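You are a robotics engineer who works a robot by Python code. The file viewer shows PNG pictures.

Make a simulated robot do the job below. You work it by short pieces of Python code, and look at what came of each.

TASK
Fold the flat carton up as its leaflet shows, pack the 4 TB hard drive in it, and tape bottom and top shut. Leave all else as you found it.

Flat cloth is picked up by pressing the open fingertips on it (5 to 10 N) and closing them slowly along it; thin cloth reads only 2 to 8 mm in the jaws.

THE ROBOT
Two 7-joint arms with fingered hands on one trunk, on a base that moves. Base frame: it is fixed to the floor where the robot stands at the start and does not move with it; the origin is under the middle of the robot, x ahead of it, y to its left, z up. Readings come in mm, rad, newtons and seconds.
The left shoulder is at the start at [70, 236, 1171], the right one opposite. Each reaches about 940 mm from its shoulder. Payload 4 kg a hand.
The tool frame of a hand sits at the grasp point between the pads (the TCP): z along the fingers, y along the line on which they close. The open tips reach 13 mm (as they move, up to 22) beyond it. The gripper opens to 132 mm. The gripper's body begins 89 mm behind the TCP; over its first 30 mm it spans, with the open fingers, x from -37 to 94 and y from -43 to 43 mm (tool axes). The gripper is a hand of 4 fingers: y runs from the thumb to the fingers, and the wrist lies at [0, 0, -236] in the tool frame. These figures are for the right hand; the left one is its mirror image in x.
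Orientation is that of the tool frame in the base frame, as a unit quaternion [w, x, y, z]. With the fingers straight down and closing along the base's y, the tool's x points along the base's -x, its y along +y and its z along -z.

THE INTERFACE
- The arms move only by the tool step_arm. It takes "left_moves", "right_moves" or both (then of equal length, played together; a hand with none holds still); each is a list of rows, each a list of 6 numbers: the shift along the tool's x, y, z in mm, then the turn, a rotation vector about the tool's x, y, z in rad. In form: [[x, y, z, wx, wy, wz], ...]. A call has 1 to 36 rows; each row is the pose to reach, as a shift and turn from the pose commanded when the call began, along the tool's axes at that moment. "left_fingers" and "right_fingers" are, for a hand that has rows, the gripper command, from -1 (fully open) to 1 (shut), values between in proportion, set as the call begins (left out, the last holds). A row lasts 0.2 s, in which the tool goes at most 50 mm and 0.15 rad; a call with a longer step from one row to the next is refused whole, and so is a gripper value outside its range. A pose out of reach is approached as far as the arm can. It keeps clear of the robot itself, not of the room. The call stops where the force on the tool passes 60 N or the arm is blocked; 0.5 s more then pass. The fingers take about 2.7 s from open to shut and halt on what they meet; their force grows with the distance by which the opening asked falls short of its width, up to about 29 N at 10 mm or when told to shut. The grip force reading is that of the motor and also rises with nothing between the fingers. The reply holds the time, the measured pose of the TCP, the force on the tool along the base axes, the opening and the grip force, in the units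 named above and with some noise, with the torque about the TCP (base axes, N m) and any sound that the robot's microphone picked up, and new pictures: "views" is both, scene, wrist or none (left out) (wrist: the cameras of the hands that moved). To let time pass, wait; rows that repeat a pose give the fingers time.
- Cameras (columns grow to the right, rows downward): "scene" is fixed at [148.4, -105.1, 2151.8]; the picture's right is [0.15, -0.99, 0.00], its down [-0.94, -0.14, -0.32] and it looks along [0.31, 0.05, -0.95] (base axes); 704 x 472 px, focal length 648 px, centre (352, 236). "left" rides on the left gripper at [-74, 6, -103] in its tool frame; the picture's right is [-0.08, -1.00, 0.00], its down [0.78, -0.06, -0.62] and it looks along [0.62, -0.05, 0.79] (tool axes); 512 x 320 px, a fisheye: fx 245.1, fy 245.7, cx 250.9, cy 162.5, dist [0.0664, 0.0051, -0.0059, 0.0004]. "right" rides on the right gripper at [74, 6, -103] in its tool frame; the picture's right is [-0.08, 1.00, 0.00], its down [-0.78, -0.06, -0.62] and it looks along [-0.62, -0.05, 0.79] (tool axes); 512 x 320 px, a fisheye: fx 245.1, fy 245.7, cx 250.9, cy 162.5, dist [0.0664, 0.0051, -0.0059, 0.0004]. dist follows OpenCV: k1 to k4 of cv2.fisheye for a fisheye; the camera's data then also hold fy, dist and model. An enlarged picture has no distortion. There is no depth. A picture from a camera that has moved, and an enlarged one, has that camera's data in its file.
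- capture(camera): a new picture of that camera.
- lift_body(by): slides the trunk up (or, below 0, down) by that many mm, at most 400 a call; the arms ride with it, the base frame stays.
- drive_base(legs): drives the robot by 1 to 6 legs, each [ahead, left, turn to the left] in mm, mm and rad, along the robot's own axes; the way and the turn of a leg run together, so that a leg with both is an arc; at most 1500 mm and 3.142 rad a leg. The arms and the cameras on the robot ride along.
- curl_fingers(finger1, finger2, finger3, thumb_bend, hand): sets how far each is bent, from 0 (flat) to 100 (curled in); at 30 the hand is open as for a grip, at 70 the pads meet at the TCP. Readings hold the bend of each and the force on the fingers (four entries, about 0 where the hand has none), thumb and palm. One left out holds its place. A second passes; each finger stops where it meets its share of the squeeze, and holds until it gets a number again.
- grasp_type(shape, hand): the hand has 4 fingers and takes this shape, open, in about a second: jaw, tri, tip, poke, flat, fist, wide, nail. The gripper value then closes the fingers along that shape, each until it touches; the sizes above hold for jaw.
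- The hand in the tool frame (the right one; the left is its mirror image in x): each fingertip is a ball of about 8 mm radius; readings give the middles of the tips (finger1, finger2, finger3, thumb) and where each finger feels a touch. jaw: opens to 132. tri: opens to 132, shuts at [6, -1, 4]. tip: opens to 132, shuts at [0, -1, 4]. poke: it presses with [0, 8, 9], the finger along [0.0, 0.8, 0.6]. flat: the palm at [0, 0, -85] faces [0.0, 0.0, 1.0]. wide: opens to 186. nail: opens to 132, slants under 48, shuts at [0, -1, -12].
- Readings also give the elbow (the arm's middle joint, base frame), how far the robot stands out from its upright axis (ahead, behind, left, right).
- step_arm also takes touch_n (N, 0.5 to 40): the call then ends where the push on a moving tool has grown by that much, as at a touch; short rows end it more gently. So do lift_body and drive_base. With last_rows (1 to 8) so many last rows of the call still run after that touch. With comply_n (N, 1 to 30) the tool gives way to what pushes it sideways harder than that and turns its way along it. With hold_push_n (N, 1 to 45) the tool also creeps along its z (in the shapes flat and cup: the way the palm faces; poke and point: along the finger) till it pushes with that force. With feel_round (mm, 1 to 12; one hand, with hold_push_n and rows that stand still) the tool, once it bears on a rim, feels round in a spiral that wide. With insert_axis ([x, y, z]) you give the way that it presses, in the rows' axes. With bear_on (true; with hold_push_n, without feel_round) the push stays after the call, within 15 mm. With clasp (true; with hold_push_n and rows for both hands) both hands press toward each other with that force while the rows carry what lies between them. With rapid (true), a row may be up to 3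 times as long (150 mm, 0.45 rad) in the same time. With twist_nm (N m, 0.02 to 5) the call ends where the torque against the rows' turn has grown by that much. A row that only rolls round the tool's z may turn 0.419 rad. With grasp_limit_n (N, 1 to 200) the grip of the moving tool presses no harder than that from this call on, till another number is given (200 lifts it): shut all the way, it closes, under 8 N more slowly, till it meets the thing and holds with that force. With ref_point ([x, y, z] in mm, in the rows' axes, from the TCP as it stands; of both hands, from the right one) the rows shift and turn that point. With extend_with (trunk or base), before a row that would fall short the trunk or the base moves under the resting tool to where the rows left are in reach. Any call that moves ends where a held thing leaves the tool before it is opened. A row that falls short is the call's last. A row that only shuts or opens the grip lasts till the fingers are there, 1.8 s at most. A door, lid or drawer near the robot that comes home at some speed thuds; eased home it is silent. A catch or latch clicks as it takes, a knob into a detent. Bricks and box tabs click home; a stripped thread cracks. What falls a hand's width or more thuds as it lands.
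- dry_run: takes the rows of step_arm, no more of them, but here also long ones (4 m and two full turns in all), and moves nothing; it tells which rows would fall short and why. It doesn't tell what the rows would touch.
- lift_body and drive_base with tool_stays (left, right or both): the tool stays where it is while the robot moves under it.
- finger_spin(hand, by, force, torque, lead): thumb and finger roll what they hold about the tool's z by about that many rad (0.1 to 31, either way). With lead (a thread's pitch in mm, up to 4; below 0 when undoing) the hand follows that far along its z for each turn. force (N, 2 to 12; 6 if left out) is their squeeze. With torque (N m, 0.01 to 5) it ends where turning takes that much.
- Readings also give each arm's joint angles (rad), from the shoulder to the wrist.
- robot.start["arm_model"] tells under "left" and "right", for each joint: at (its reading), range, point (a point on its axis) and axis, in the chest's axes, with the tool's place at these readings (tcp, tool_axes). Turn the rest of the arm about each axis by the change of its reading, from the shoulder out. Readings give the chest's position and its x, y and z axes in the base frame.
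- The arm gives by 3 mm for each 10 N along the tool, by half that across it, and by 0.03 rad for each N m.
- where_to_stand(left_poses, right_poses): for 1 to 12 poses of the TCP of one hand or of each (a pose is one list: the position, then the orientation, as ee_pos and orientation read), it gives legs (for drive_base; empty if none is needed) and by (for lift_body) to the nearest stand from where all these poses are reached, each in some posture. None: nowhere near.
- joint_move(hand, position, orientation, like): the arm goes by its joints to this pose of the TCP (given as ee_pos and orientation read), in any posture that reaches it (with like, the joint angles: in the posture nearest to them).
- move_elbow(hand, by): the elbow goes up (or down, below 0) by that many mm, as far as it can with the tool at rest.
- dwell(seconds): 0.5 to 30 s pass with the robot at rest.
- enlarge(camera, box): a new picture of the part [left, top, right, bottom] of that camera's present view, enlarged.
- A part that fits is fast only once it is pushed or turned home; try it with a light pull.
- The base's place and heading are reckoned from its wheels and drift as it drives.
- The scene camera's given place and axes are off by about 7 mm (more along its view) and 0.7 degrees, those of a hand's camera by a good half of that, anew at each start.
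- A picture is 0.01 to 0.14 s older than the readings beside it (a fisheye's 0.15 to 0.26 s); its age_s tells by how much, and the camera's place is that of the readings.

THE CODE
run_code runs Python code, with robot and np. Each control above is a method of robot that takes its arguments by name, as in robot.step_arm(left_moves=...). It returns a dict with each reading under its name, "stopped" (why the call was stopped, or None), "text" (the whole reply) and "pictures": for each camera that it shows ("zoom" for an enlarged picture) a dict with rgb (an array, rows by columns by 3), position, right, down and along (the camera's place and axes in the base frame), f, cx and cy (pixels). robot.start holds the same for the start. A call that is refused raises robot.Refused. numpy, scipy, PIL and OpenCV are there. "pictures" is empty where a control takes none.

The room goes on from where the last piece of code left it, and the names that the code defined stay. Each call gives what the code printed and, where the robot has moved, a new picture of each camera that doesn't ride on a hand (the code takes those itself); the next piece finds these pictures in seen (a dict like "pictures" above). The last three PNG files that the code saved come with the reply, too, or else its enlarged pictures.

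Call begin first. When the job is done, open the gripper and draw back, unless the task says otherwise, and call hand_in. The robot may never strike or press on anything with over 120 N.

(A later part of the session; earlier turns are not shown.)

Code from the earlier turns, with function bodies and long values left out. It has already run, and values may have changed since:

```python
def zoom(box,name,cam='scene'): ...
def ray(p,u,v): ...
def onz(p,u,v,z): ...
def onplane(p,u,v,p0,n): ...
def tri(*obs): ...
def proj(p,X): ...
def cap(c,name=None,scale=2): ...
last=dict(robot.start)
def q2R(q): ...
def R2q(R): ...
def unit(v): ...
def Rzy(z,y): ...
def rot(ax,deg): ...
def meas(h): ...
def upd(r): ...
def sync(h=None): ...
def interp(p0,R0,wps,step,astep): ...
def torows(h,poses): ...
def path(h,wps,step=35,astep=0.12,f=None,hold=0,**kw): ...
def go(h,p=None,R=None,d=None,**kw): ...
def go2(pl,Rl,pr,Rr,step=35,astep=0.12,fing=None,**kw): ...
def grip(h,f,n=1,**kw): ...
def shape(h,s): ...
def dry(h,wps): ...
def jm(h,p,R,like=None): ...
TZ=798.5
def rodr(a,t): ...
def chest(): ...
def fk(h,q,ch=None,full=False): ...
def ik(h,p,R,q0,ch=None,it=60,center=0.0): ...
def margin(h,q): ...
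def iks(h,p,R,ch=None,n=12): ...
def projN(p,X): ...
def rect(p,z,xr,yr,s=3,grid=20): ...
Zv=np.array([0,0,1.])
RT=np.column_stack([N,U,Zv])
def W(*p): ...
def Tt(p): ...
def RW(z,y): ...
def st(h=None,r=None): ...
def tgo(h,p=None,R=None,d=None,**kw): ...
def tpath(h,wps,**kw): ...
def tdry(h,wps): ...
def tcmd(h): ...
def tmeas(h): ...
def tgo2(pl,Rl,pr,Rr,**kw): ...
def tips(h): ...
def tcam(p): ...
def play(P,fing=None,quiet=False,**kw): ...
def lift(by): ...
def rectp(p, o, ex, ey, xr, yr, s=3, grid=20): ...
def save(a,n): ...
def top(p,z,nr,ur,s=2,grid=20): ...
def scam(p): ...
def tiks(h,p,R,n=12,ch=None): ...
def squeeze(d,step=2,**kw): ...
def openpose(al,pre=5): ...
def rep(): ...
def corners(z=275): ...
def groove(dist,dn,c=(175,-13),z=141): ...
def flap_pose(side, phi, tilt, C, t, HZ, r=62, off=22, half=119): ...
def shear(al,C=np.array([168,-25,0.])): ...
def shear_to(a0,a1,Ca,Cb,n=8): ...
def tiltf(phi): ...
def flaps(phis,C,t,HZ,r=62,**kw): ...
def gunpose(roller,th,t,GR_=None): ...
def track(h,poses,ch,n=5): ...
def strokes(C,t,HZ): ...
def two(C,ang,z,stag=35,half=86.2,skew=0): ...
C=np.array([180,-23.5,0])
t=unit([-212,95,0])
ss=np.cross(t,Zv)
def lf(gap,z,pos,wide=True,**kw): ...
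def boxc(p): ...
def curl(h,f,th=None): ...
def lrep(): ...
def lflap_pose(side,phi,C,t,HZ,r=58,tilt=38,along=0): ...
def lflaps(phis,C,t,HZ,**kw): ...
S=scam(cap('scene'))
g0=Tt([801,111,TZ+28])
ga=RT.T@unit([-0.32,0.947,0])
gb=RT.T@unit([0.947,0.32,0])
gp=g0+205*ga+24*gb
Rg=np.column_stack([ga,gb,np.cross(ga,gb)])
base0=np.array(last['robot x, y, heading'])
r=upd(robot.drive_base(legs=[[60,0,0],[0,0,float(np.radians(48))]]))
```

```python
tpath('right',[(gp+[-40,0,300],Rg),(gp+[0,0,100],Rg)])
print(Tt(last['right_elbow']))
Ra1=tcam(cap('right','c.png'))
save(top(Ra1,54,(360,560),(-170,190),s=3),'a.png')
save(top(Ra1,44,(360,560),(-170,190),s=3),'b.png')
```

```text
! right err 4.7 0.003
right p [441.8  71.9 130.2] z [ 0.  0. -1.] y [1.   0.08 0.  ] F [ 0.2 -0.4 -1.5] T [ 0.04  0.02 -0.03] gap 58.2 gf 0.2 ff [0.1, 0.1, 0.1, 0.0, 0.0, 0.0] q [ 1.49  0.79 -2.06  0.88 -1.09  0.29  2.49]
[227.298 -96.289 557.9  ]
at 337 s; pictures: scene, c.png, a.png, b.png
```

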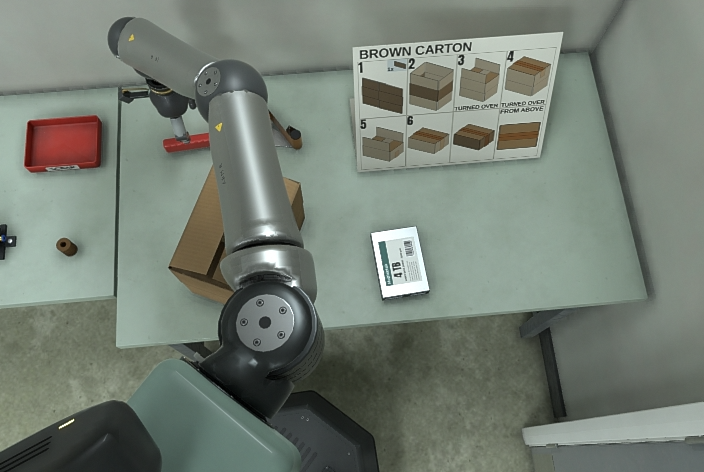

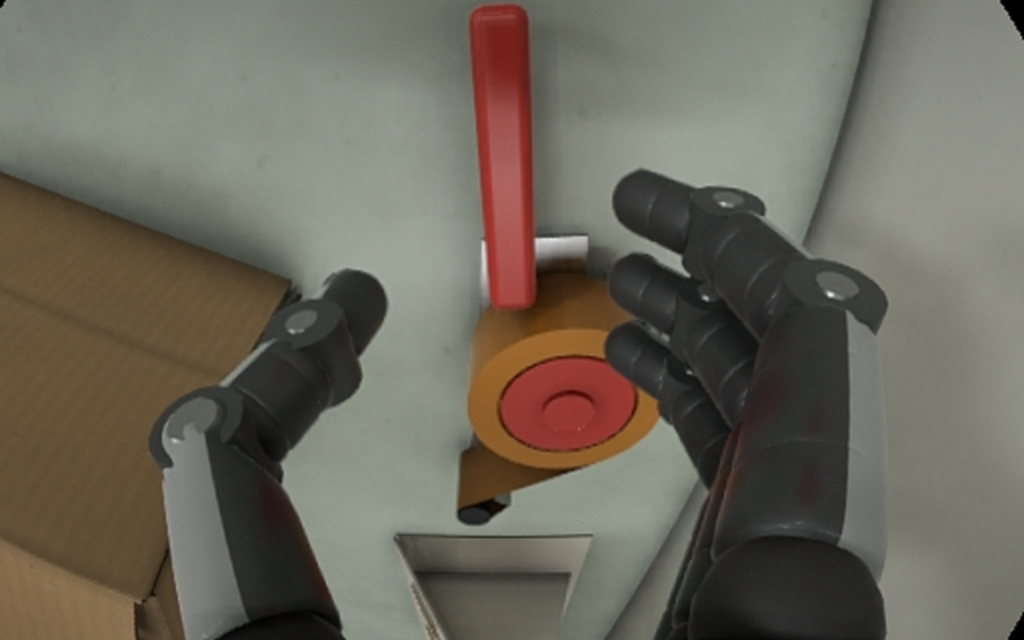

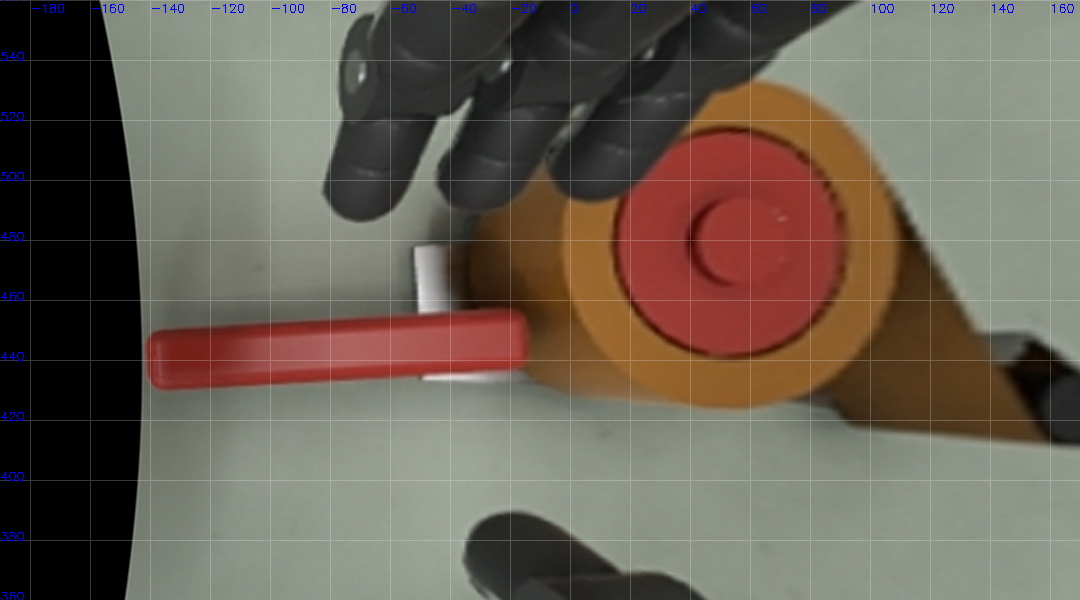

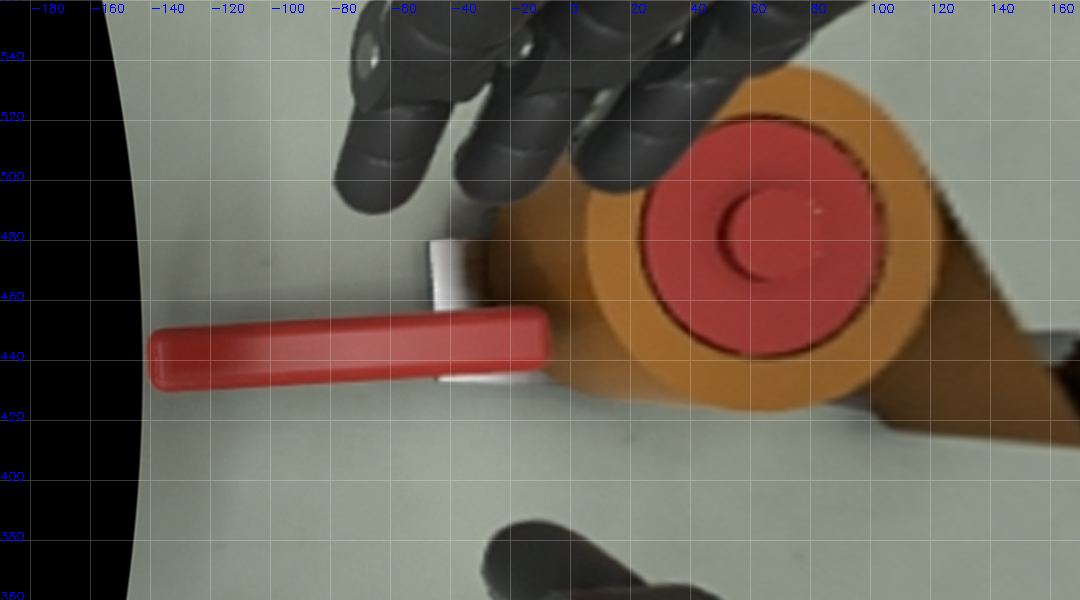

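```python
ga=unit([-7,126,0]);gb=np.array([ga[1],-ga[0],0]);Rg=np.column_stack([ga,gb,np.cross(ga,gb)])
gp=np.array([445.6,41,31.])
tgo('right',gp+[0,0,60],Rg,f=0.3)
tgo('right',gp,Rg,step=6,touch_n=4)
Ra2=tcam(cap('right','a.png'))
```

```text
right p [448.1  42.8  92.9] z [ 0.  0. -1.] y [1.   0.06 0.  ] F [-0.1 -0.2  0.7] T [ 0.    0.02 -0.01] gap 48.0 gf 1.1 ff [0.0, 0.0, 0.0, 0.1, 0.0, 0.0] q [ 1.4   0.79 -2.05  0.8  -1.02  0.31  2.46]
right p [447.6  41.4  33. ] z [ 0. -0. -1.] y [1.   0.06 0.  ] F [ 0.7 -0.6  0.7] T [0.03 0.   0.  ] gap 46.6 gf 0.0 ff [0.0, 0.1, 0.0, 0.0, 0.0, 0.0] q [ 1.23  0.66 -2.07  0.54 -0.92  0.41  2.43]
at 341 s; pictures: scene, a.png
```

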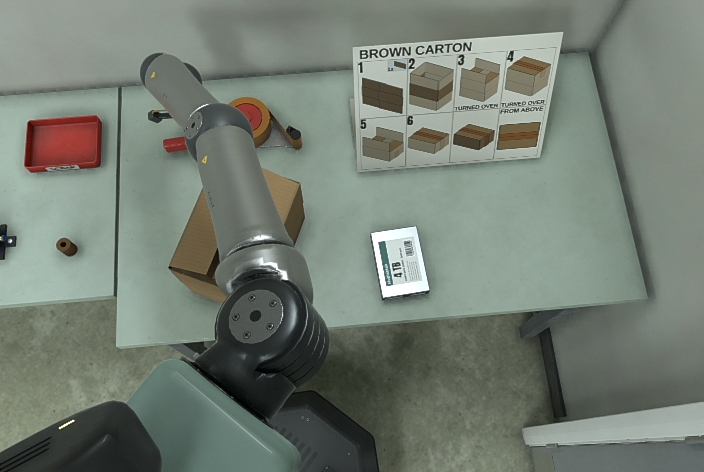

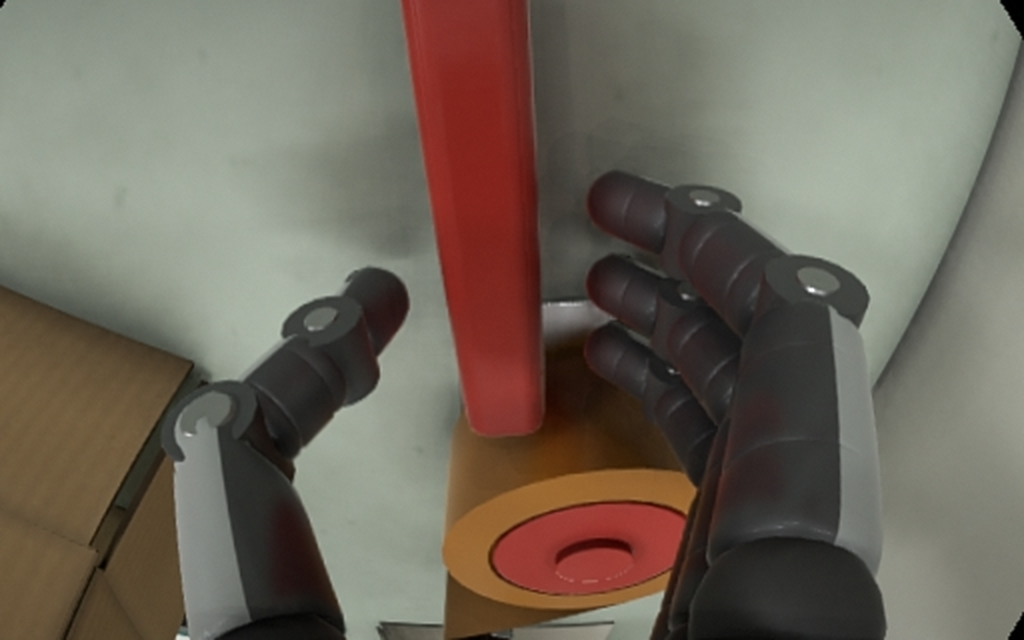

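```python
print(tri((Ra1,256,153),(Ra2,253,217)))
F0=np.array(upd(robot.dwell(seconds=1))['right_force'])
tgo('right',gp+[-1,0,-2],Rg,step=3)
grip('right',1,n=6,grasp_limit_n=200)
print(last['right_touch'],last['right_fingertips'])
Ra3=cap('right','a.png');pose3=meas('right')
tgo('right',d=[0,0,25],step=4)
r=upd(robot.dwell(seconds=1));st('right');print(F0)
Ra4=cap('right','b.png')
```

```text
(array([447.498,  16.322,  55.544]), [0.3, 0.3])
right p [446.4  43.2  31.2] z [ 0. -0. -1.] y [1.   0.06 0.  ] F [-0.   0.6 -0.3] T [-0.01  0.   -0.02] gap 46.6 gf 0.1 ff [0.1, 0.1, 0.1, 0.1, 0.0, 0.0] q [ 1.23  0.66 -2.07  0.55 -0.92  0.41  2.44]
right p [446.3  43.   30.8] z [ 0.  0. -1.] y [1.   0.06 0.  ] F [-0.1  1.1 -0.6] T [ 0.02 -0.03  0.  ] gap 18.1 gf 29.2 ff [9.0, 9.1, 9.2, 0.0, 27.7, 0.0] q [ 1.23  0.66 -2.06  0.56 -0.92  0.4   2.44]
[[22.8, 10.8, 5.3], [0.2, 10.7, 5.4], [-23.6, 11.1, 5.6], [-0.1, -11.2, 3.4]] [[23.1, 17.2, 4.6], [-0.5, 16.2, 4.7], [-22.5, 17.4, 4.8], [-0.4, -17.1, 3.5]]
right p [445.9  41.4  54.5] z [ 0.  0. -1.] y [1.   0.05 0.  ] F [ 0.1  1.1 -3.4] T [0.29 0.1  0.  ] gap 18.2 gf 29.1 ff [10.6, 8.9, 8.9, 0.0, 28.0, 0.1] q [ 1.29  0.73 -2.02  0.67 -0.98  0.34  2.44]
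right p [445.9  41.5  54.9] z [ 0.  0. -1.] y [1.   0.05 0.  ] F [-0.5  0.1 -4.5] T [0.33 0.13 0.03] gap 18.1 gf 28.9 ff [10.5, 8.5, 9.5, 0.0, 28.2, 0.1] q [ 1.29  0.73 -2.02  0.67 -0.98  0.34  2.44]
[-0.6  0.4 -0.2]
at 348 s; pictures: scene, a.png, b.png
```

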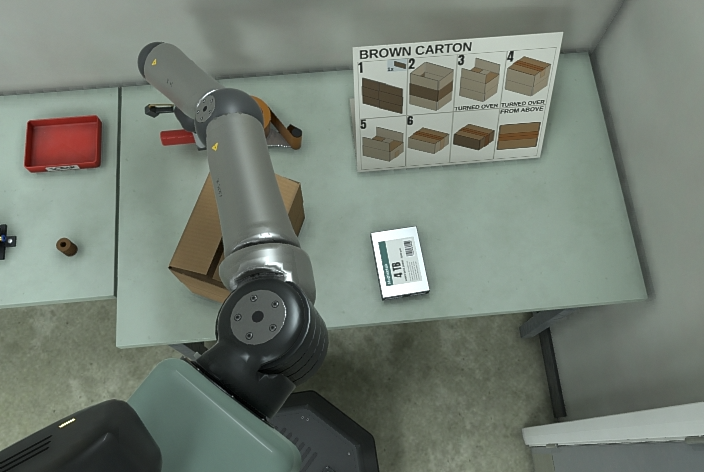

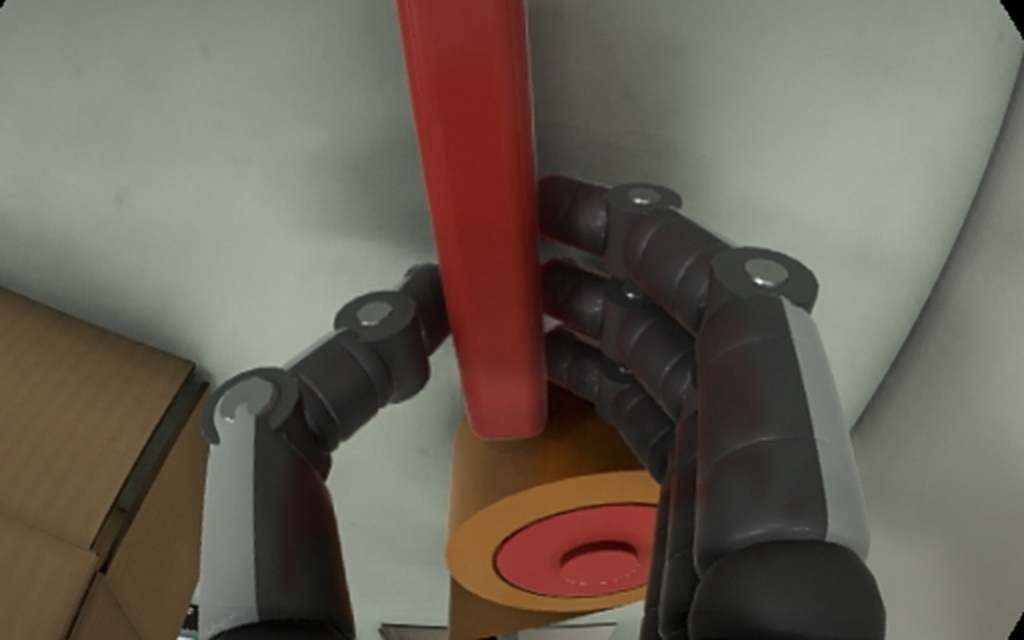

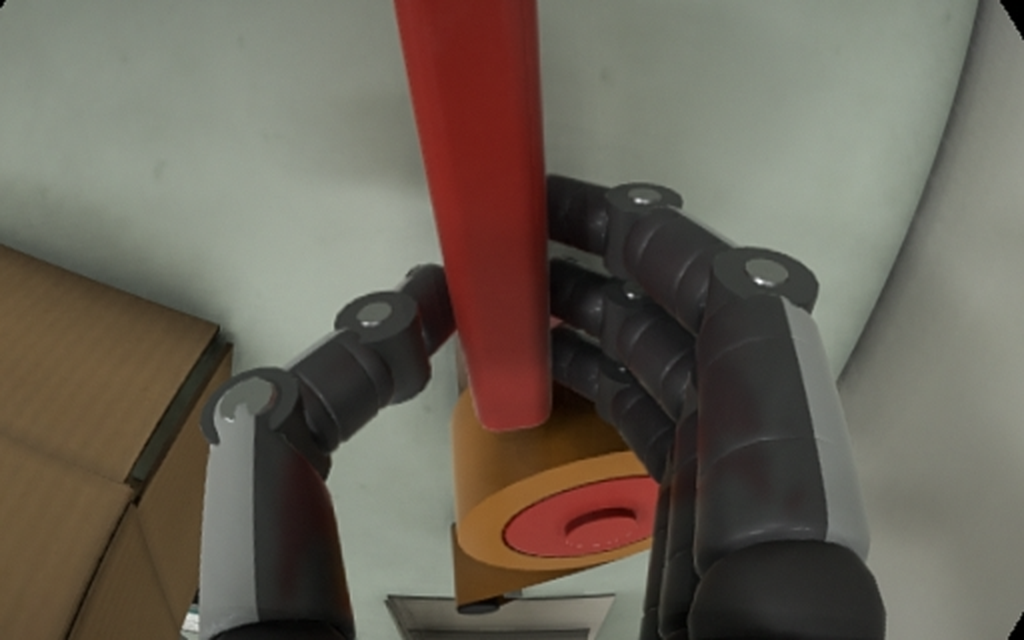

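```python
tgo('right',gp+[-1,0,-2],Rg,step=3)
grip('right',0.2,n=3)
tgo('right',gp+[0,0,60],Rg,step=10,quiet=True)
rc=np.array([479,-53,0.])
tgo('right',rc+[0,0,95],Rg,f=-1,step=15,hold=3)
Rb1=tcam(cap('right','b.png'))
save(top(Rb1,54,(380,570),(-200,100),s=3),'a.png')
```

```text
right p [445.9  42.1  31.1] z [ 0.01 -0.01 -1.  ] y [1.   0.06 0.01] F [ 0.7 -1.   0.1] T [ 0.01 -0.09 -0.01] gap 18.8 gf 28.4 ff [9.6, 9.2, 10.2, 0.1, 28.9, 0.0] q [ 1.24  0.66 -2.08  0.56 -0.92  0.4   2.45]
right p [446.   41.9  29.6] z [-0. -0. -1.] y [ 1.    0.06 -0.  ] F [-0.5 -0.2  0.4] T [-0.    0.02 -0.01] gap 51.6 gf 0.2 ff [0.0, 0.0, 0.0, 0.0, 0.0, 0.0] q [ 1.23  0.65 -2.08  0.53 -0.92  0.43  2.44]
  ! right err 4.0 0.005
right p [481.3 -53.1  96. ] z [-0. -0. -1.] y [ 1.    0.06 -0.  ] F [0.1 0.4 0.2] T [-0.01  0.03 -0.01] gap 131.6 gf 0.1 ff [0.0, 0.0, 0.1, 0.1, 0.1, 0.0] q [ 1.39  0.91 -2.11  0.71 -1.    0.42  2.3 ]
at 357 s; pictures: scene, b.png, a.png
```

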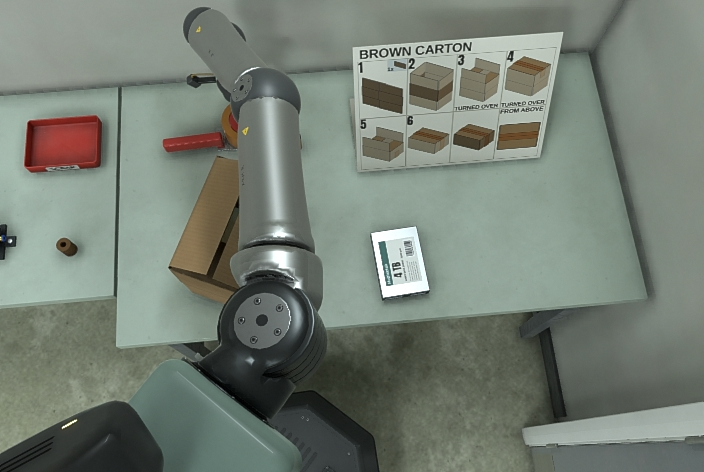

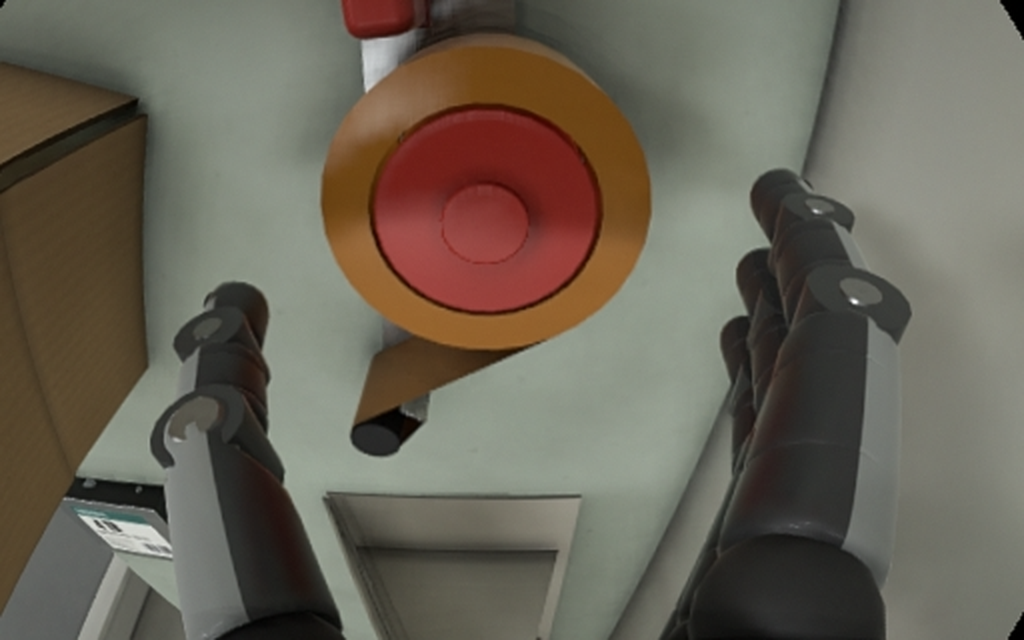

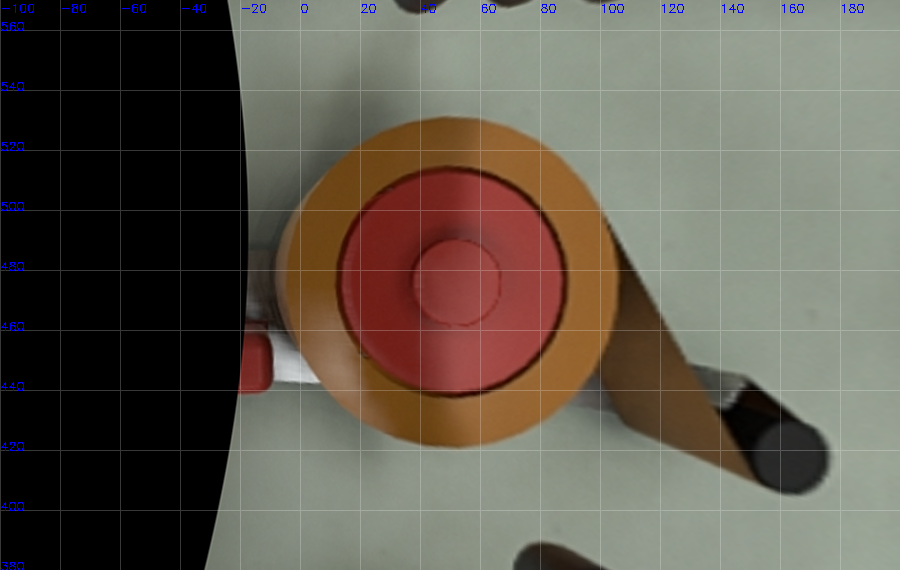

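```python
rc=np.array([476,-50.5,0.])
tgo('right',rc+[0,0,31],Rg,step=6,touch_n=4)
grip('right',1,n=6,grasp_limit_n=200)
print(last['right_touch'],last['right_fingertips'])
Rb2=tcam(cap('right','a.png'));gunplace=tmeas('right')
tgo('right',d=[0,0,30],step=4)
r=upd(robot.dwell(seconds=1));st('right')
Rb3=tcam(cap('right','b.png'))
```

```text
right p [478.1 -50.1  32.1] z [-0. -0. -1.] y [ 1.    0.06 -0.  ] F [-0.2 -0.4 -0.5] T [ 0.02 -0.01 -0.04] gap 131.6 gf 0.0 ff [0.1, 0.1, 0.0, 0.0, 0.1, 0.0] q [ 1.19  0.74 -2.14  0.44 -0.87  0.56  2.33]
right p [478.1 -50.5  31.9] z [-0. -0. -1.] y [ 1.    0.06 -0.  ] F [-1.  -0.3 -0.2] T [ 0.02 -0.03  0.02] gap 95.0 gf 29.4 ff [10.3, 10.3, 10.7, 0.0, 32.2, 0.0] q [ 1.19  0.74 -2.14  0.44 -0.87  0.56  2.33]
[[21.0, 48.9, 4.7], [0.7, 53.5, 6.7], [-20.9, 49.4, 5.8], [0.5, -52.0, 3.0]] [[22.6, 53.5, 4.3], [0.0, 58.8, 6.3], [-23.5, 54.3, 4.5], [-0.2, -57.7, 4.0]]
right p [477.5 -49.5  62.3] z [-0. -0. -1.] y [ 1.    0.06 -0.  ] F [ 0.1  0.2 -4.6] T [-0.02 -0.06  0.01] gap 95.0 gf 29.3 ff [10.3, 10.8, 11.1, 0.1, 31.7, 0.0] q [ 1.28  0.84 -2.07  0.6  -0.96  0.44  2.3 ]
right p [477.5 -49.6  62.2] z [-0. -0. -1.] y [ 1.    0.06 -0.  ] F [-0.  -0.2 -3.8] T [-0.06 -0.03  0.02] gap 95.0 gf 29.2 ff [10.4, 10.7, 11.1, 0.1, 31.8, 0.0] q [ 1.28  0.84 -2.07  0.6  -0.96  0.44  2.3 ]
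at 366 s; pictures: scene, a.png, b.png
```

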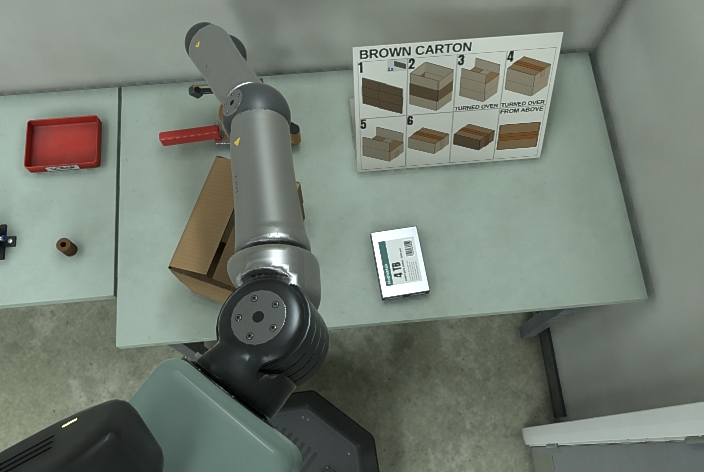

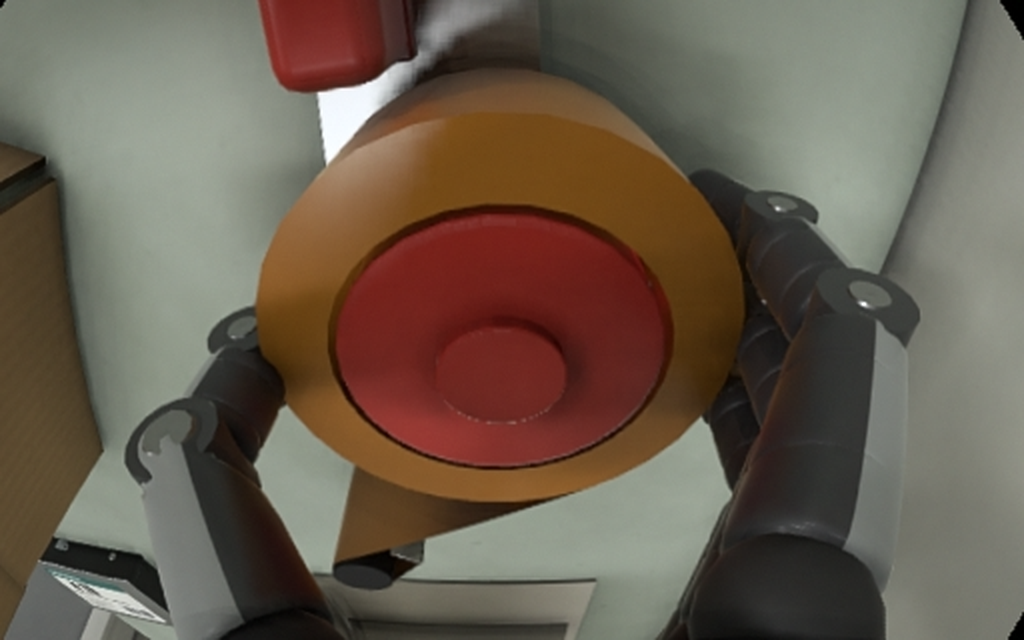

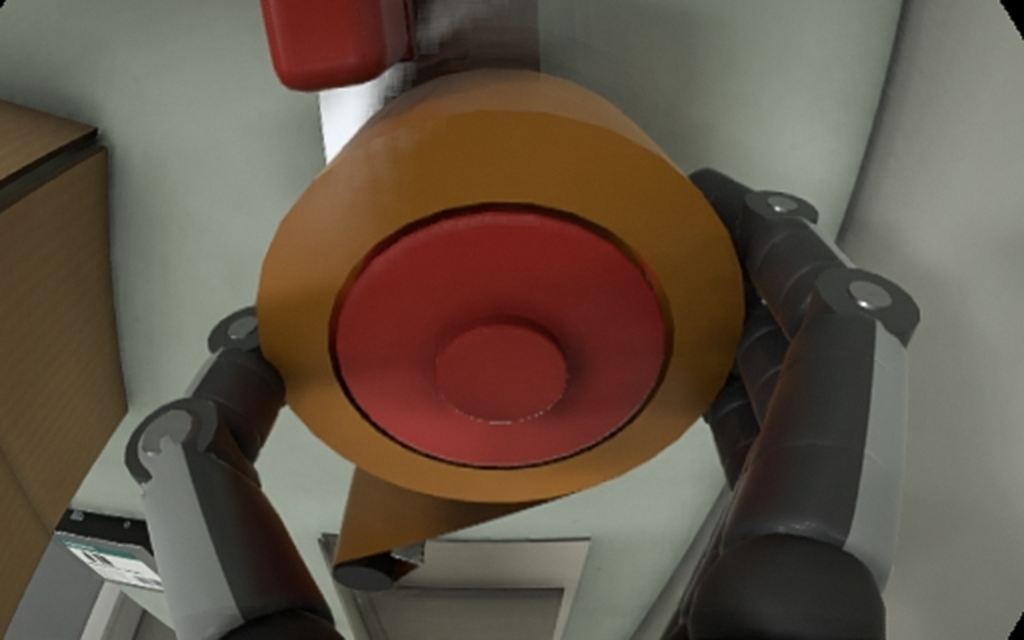

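```python
p,R=gunplace
rt=R.T@(onz(Rb2,181.5,287,54)-p);bt=R.T@(onz(Rb2,209,280,54)-p);print('roller top in tool',rt,'blade',bt)
print('from above',R.T@(np.array([418,-163.5,54])-p),R.T@(np.array([444,-148,54])-p),R.T@(np.array([476,-50.5,54])-p))
gunbase=np.array(last['robot x, y, heading']);gunchest=chest()
tpath('right',[(rc+[0,0,200],Rg),([380,-20,320],Rg),([180,150,340],Rg)],step=25)
r=upd(robot.drive_base(legs=[[0,0,-float(np.radians(48))],[-135,0,0]]));sync();print(r['stopped'],last['robot x, y, heading'],Tt(last['chest position']))
st()
Rb4=tcam(cap('right','b.png'))
```

```text
roller top in tool [-113.862  -67.264  -21.717] blade [-98.849 -40.598 -21.846]
from above [-109.507  -66.465  -21.724] [-95.489 -39.637 -21.853] [  0.063  -2.22  -22.09 ]
  ! right err 141.4 0.007
  >> right hand out of reach, approached as far as the arm can: row 19 (row 19: joint 5, 7 at its end (1 is at the shoulder); short by 23.0 mm and 0.0 rad)
right p [287.9  59.  332.1] z [ 0.  0. -1.] y [1.   0.06 0.  ] F [-0.2  0.9 -4. ] T [-0.03 -0.02  0.  ] gap 94.8 gf 28.5 ff [10.7, 10.6, 11.4, 0.1, 31.2, 0.1] q [ 2.1   1.12 -2.11  1.85 -1.46  0.2   3.01]
None [-100.7, 0.5, 0.257] [-469.7    -26.021  596.8  ]
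left p [-21.7 234.5 368. ] z [ 0.28 -0.27 -0.92] y [-0.06 -0.96  0.27] F [ 0.6  0.  -0.3] T [ 0.    0.02 -0.04] gap 3.3 gf 0.1 ff [0.1, 0.1, 0.0, 0.1, 0.0, 0.0] q [ 1.93  1.3  -1.74  2.33 -1.23  0.08  1.04]
right p [  18.9 -421.1  332.6] z [ 0.  0. -1.] y [ 0.73 -0.68  0.  ] F [ 0.3  0.1 -4.6] T [-0.07  0.03 -0.06] gap 94.7 gf 28.7 ff [10.6, 10.4, 11.2, 0.0, 30.5, 0.0] q [ 2.1   1.12 -2.11  1.84 -1.45  0.2   3.01]
at 374 s; pictures: scene, b.png
```

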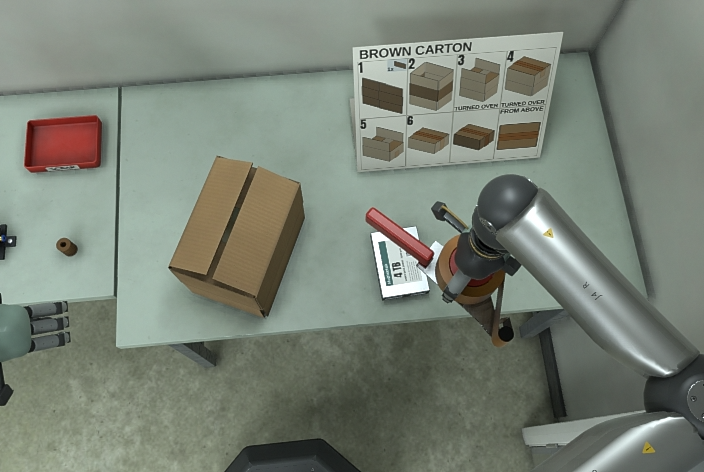

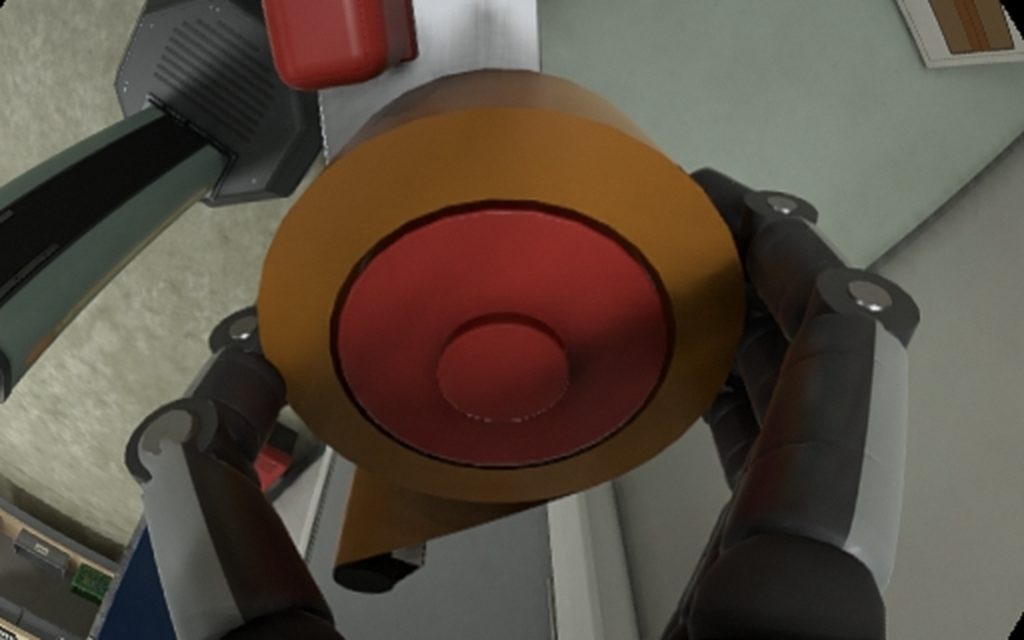

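```python
GR=np.array([-110.5,-66,3.]);GB=np.array([-96.5,-39.5,3.])
C=np.array([179.5,-21,0]);t=unit([-213,92,0]);ss=np.cross(t,Zv)
pR,RR=gunpose(np.array([200,-260,260.]),90,t)
r=tdry('right',[(pR,RR)])
if 'every row' in r['text']: tgo('right',pR,RR)
RS=Rzy(-Zv,-ss)
tgo('left',C+120*t+[0,0,330],RS,f=0.25,grasp_limit_n=200)
Lc=tcam(cap('left','c.png'));Rb5=tcam(cap('right','b.png'))
save(top(Lc,190,(-20,380),(-220,180),s=2.5),'a.png')
```

```text
every row is in reach
right fingertips at the last pose, as now bent (base frame): [[724.0, -82.0, 1191.0], [729.0, -82.0, 1168.0], [724.0, -82.0, 1145.0], [613.0, -64.0, 1168.0]]
right p [ 259.2 -287.8  369.4] z [0.4  0.92 0.  ] y [ 0.92 -0.4   0.  ] F [-0.6 -0.7 -3.9] T [-0.05 -0.04  0.02] gap 94.7 gf 29.1 ff [10.2, 10.3, 11.8, 0.0, 30.6, 0.0] q [ 1.08  0.9  -1.4   1.    0.1   1.08  2.86]
left p [ 68.6  23.8 329.1] z [ 0.  0. -1.] y [-0.39 -0.92 -0.  ] F [ 0.3 -0.4 -0.5] T [-0.   -0.01 -0.03] gap 48.6 gf 0.1 ff [0.0, 0.0, 0.1, 0.0, 0.0, 0.0] q [ 1.98  0.22 -2.    1.62 -1.22  0.37  0.96]
at 380 s; pictures: scene, c.png, b.png, a.png
```

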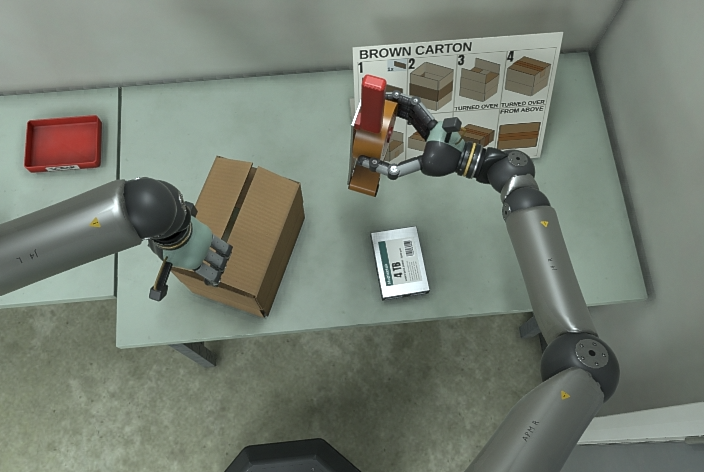

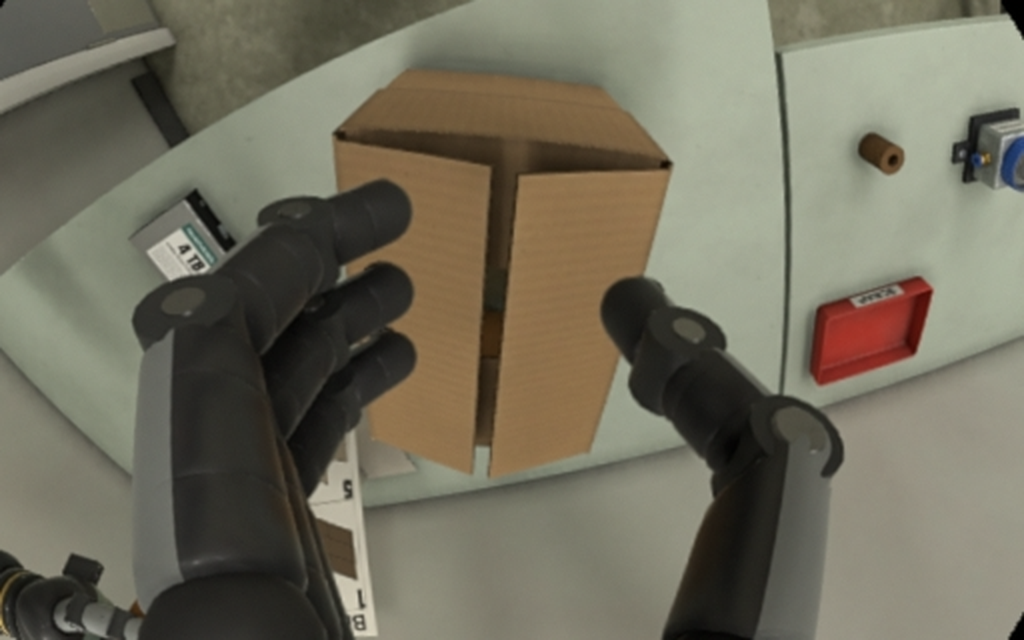

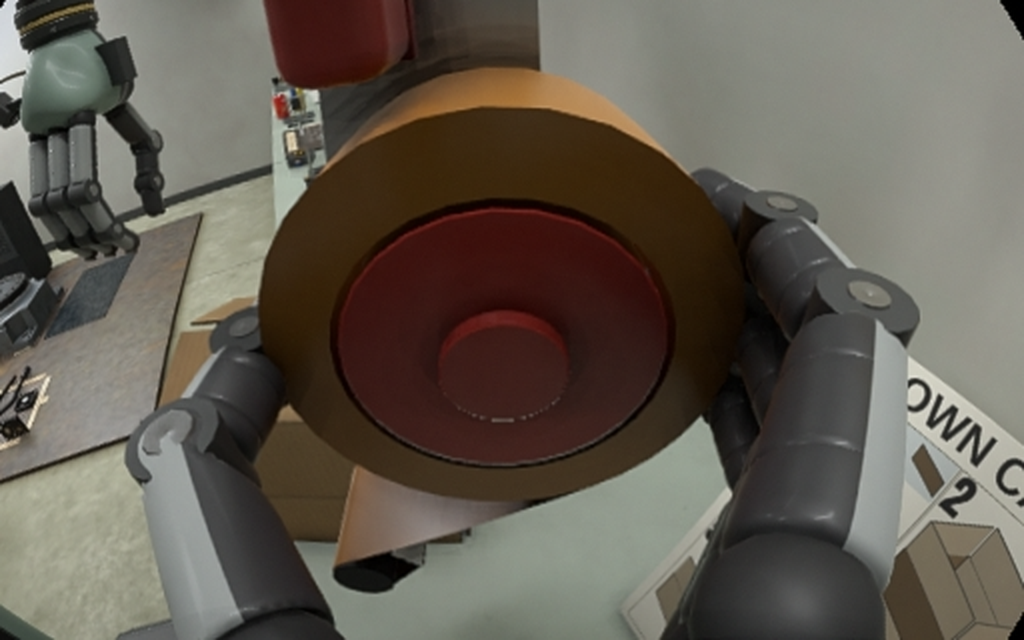

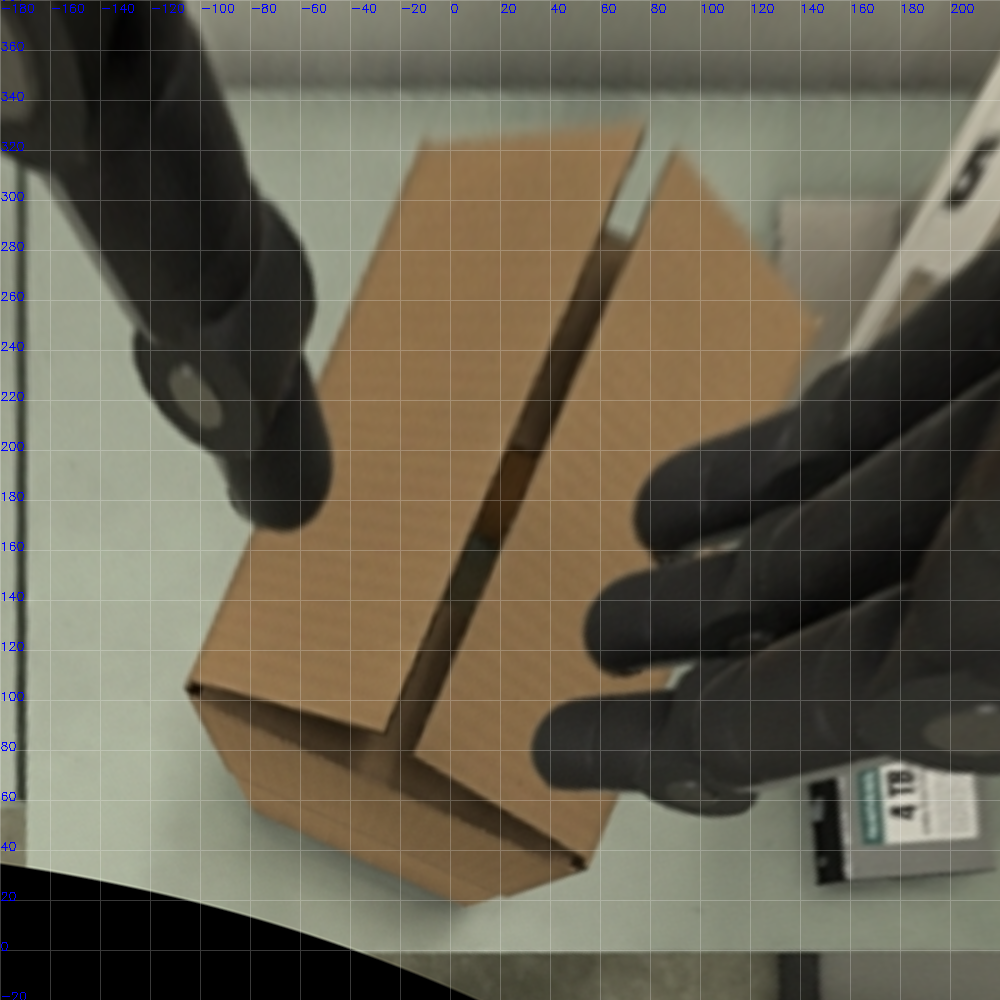

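```python
C=np.array([178,-21.2,0]);t=unit([-220,94.5,0]);ss=np.cross(t,Zv);RS=Rzy(-Zv,-ss)
def B(d,s_,z): return C+d*t+s_*ss+z*Zv
def FB(h):
    F=RT.T@last[h+'_force'];return np.array([F@t,F@ss,F[2]]).round(1)
def brep(h='left'): print(h,'tips',np.array([boxc(x) for x in tips(h)]).round(0).tolist(),'F(t,s,z)',FB(h),last[h+'_finger forces'])
tgo('left',B(10,0,240),RS,quiet=True)
tgo('left',B(10,0,208),RS,step=4,quiet=True);brep()
for i in range(6):
    if FB('left')[2]>15:break
    tgo('left',d=[0,0,-2],quiet=True);brep()
K=[(-170,240,88),(-170,150,88),(-134,150,88),(-134,204,88),(-60,204,88),(40,204,80),(134,204,70),(134,160,60),(134,120,45),(170,120,40)]
r=tdry('right',[gunpose(B(d,0,z),th,t) for d,z,th in K])
Lc=tcam(cap('left','c.png'))
```

```text
left tips [[30.0, -30.0, 205.0], [8.0, -31.0, 204.0], [-15.0, -31.0, 205.0], [8.0, 35.0, 208.0]] F(t,s,z) [ 0.8 -0.4  5.5] [0.8, 0.6, 1.0, 0.0, 2.5, 0.1]
left tips [[32.0, -33.0, 201.0], [8.0, -32.0, 202.0], [-16.0, -34.0, 202.0], [8.0, 33.0, 204.0]] F(t,s,z) [ 0.3 -0.2  6.1] [2.4, 0.1, 0.6, 0.0, 3.3, 0.0]
left tips [[31.0, -34.0, 202.0], [8.0, -33.0, 201.0], [-16.0, -34.0, 202.0], [8.0, 33.0, 203.0]] F(t,s,z) [ 2.5 -0.2  6.7] [1.9, 0.0, 1.3, 0.1, 3.5, 0.1]
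left tips [[32.0, -33.0, 200.0], [9.0, -32.0, 200.0], [-15.0, -34.0, 201.0], [9.0, 33.0, 202.0]] F(t,s,z) [-0.7 -1.1  7.3] [2.1, 0.0, 1.4, 0.0, 3.9, 0.0]
  ! left err 5.3 0.003
left tips [[32.0, -33.0, 200.0], [9.0, -32.0, 199.0], [-15.0, -34.0, 200.0], [9.0, 33.0, 202.0]] F(t,s,z) [-1.1 -0.3 11.4] [4.3, 0.1, 2.0, 0.1, 4.0, 0.0]
  ! left err 7.4 0.002
left tips [[30.0, -33.0, 199.0], [8.0, -33.0, 199.0], [-16.0, -34.0, 200.0], [7.0, 34.0, 202.0]] F(t,s,z) [-0.2 -0.1 11. ] [4.7, 1.0, 2.0, 0.0, 3.9, 0.0]
  ! left err 9.1 0.004
left tips [[30.0, -33.0, 199.0], [8.0, -33.0, 199.0], [-16.0, -33.0, 200.0], [7.0, 34.0, 202.0]] F(t,s,z) [ 0.4  1.1 16.3] [5.4, 3.5, 2.1, 0.0, 5.7, 0.1]
right hand would fall short: row 1, 2, 3, 4, 7, 8, 9, 10 (row 1: the arm is stretched; short by 60.0 mm and 0.0 rad; another posture of the arm reaches the last pose; with extend_with the robot looks for a place from which the rows are in reach)
right fingertips at the last pose, as now bent (base frame): [[334.0, 197.0, 1096.0], [355.0, 194.0, 1085.0], [369.0, 191.0, 1066.0], [281.0, 204.0, 995.0]]
at 387 s; pictures: scene, c.png
```

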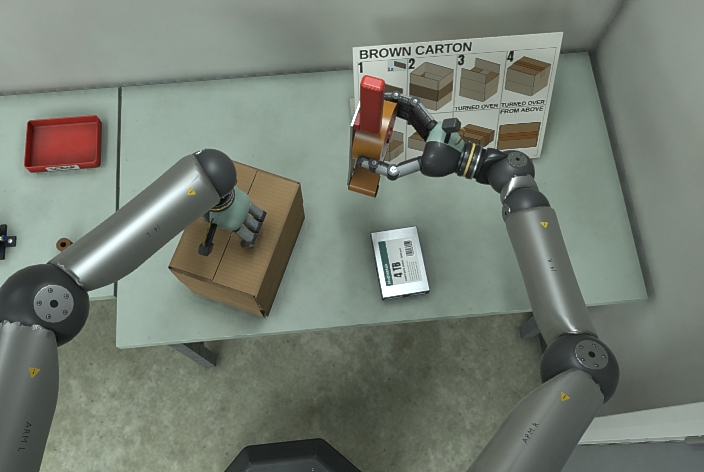

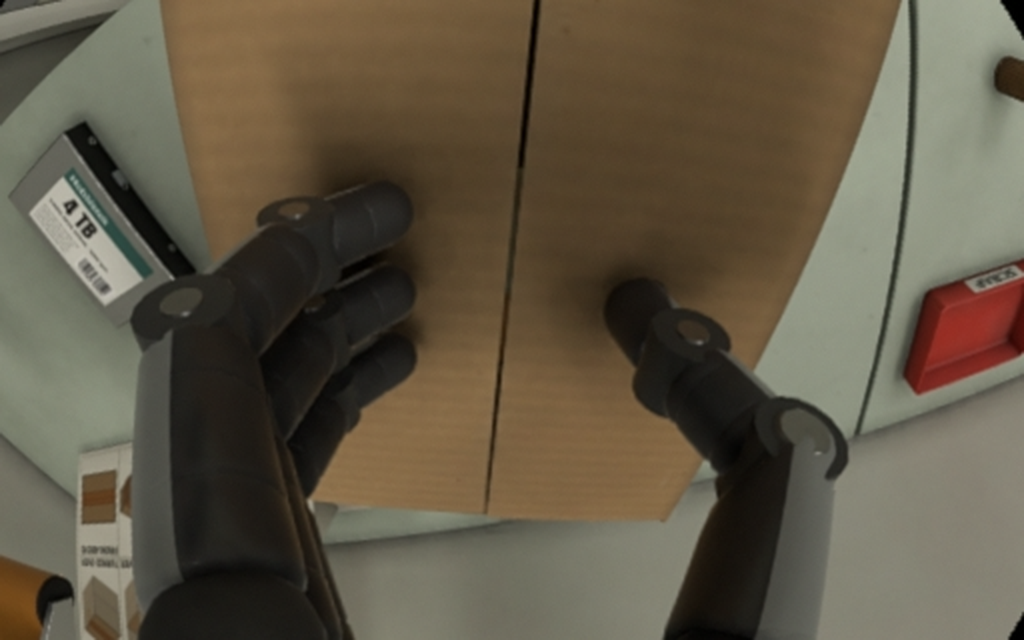

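```python
def track_from(h,poses,ch,q):
    mm=9;qs=[]
    for p,R in poses:
        q,e,a=ik(h,W(p),RT@R,q,ch,center=0.3,it=40)
        if e>4 or a>0.03:return -1,len(qs)
        mm=min(mm,margin(h,q));qs.append(q)
    return round(mm,2),np.array(qs).round(2)
K=[(-160,230,88),(-150,145,88),(-134,204,88),(-60,204,88),(40,204,80),(134,204,70),(134,160,60),(134,120,45),(170,120,35)]
PS=[gunpose(B(d,0,z),th,t) for d,z,th in K]
qr=np.array(last['right_joint angles']);ql=np.array(last['left_joint angles'])
R2=Rzy(-Zv*0.62-0.78*ss,-ss)
for cn in(-470,-430,-390,-350):
  for cz in(372,450,520,590):
    ch=(W(cn,-26,cz),RT)
    m=track_from('right',PS,ch,qr)
    m1=track_from('left',[(B(10,0,205),RS),(B(0,55,215),R2)],ch,ql)
    print(cn,cz,m[0],m[1] if m[0]<0 else (m[1][1],m[1][-1]),m1[0])
```

```text
-470 372 0.17 (array([ 1.39,  0.3 , -1.2 ,  0.39, -0.57,  1.  ,  2.41]), array([ 0.35,  0.6 , -0.67,  2.34, -0.46, -0.28,  1.52])) 0.23
-470 450 0.16 (array([ 1.29,  0.19, -1.38,  0.19, -0.18,  1.17,  2.65]), array([ 0.2 ,  0.59, -0.71,  2.22, -0.37, -0.13,  1.29])) 0.19
-470 520 -1 0 0.19
-470 590 -1 0 -1
-430 372 0.06 (array([ 1.19,  0.41, -0.7 ,  0.72, -0.95,  0.62,  2.11]), array([ 0.28,  0.63, -0.7 ,  2.45, -0.41, -0.34,  1.48])) 0.19
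-430 450 0.2 (array([ 1.16,  0.37, -0.88,  0.57, -0.83,  0.8 ,  2.07]), array([ 0.11,  0.63, -0.74,  2.32, -0.32, -0.17,  1.24])) 0.2
-430 520 0.35 (array([ 1.15,  0.3 , -1.16,  0.4 , -0.5 ,  1.04,  2.25]), array([ 0.04,  0.62, -0.79,  2.16, -0.25, -0.02,  1.09])) 0.2
-430 590 -1 1 0.2
-390 372 -1 8 0.21
-390 450 0.11 (array([ 0.95,  0.46, -0.6 ,  0.93, -0.91,  0.56,  2.06]), array([ 0.04,  0.68, -0.79,  2.4 , -0.24, -0.21,  1.16])) 0.22
-390 520 0.27 (array([ 0.96,  0.41, -0.74,  0.73, -0.85,  0.72,  1.95]), array([-0.03,  0.67, -0.85,  2.24, -0.18, -0.04,  1.03])) 0.23
-390 590 0.43 (array([ 1.  ,  0.33, -1.06,  0.47, -0.57,  1.01,  2.07]), array([-0.05,  0.64, -0.9 ,  2.05, -0.15,  0.13,  0.94])) 0.23
-350 372 -1 5 0.22
-350 450 0.03 (array([ 0.79,  0.52, -0.5 ,  1.2 , -0.88,  0.47,  2.14]), array([-0.03,  0.73, -0.88,  2.48, -0.13, -0.23,  1.06])) 0.24
-350 520 0.18 (array([ 0.77,  0.49, -0.58,  1.04, -0.85,  0.57,  2.01]), array([-0.08,  0.73, -0.93,  2.31, -0.08, -0.05,  0.95])) 0.25
-350 590 0.33 (array([ 0.81,  0.43, -0.72,  0.78, -0.81,  0.74,  1.88]), array([-0.1 ,  0.69, -0.97,  2.11, -0.06,  0.13,  0.88])) 0.24
at 387 s; pictures: none, as the robot has not moved
```

```python
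tgo('left',B(120,0,340),RS,quiet=True) if False else tpath('left',[(B(10,0,260),RS),(B(190,0,375),RS)],quiet=True)
tgo('right',d=[-90,0,40],quiet=True)
lift(-35)
r=upd(robot.drive_base(legs=[[90,0,0]]));sync();print(r['stopped'],last['robot x, y, heading'],Tt(last['chest position']))
tgo('left',B(100,0,330),RS)
Lc=tcam(cap('left'))
save(top(Lc,190,(-20,380),(-220,180),s=2.5),'a.png')
```

```text
! left err 4.2 0.003
chest [-466.  -27.  560.]
None [-16.2, 25.8, 0.259] [-375.135  -26.103  561.6  ]
left p [ 87.5  18.1 328.8] z [ 0.  0. -1.] y [-0.39 -0.92 -0.  ] F [-0.1  0.4  0.6] T [-0.01  0.01  0.01] gap 49.3 gf 0.0 ff [0.0, 0.0, 0.1, 0.0, 0.0, 0.0] q [ 2.08  0.28 -1.93  1.89 -1.22  0.39  1.18]
at 395 s; pictures: scene, a.png
```

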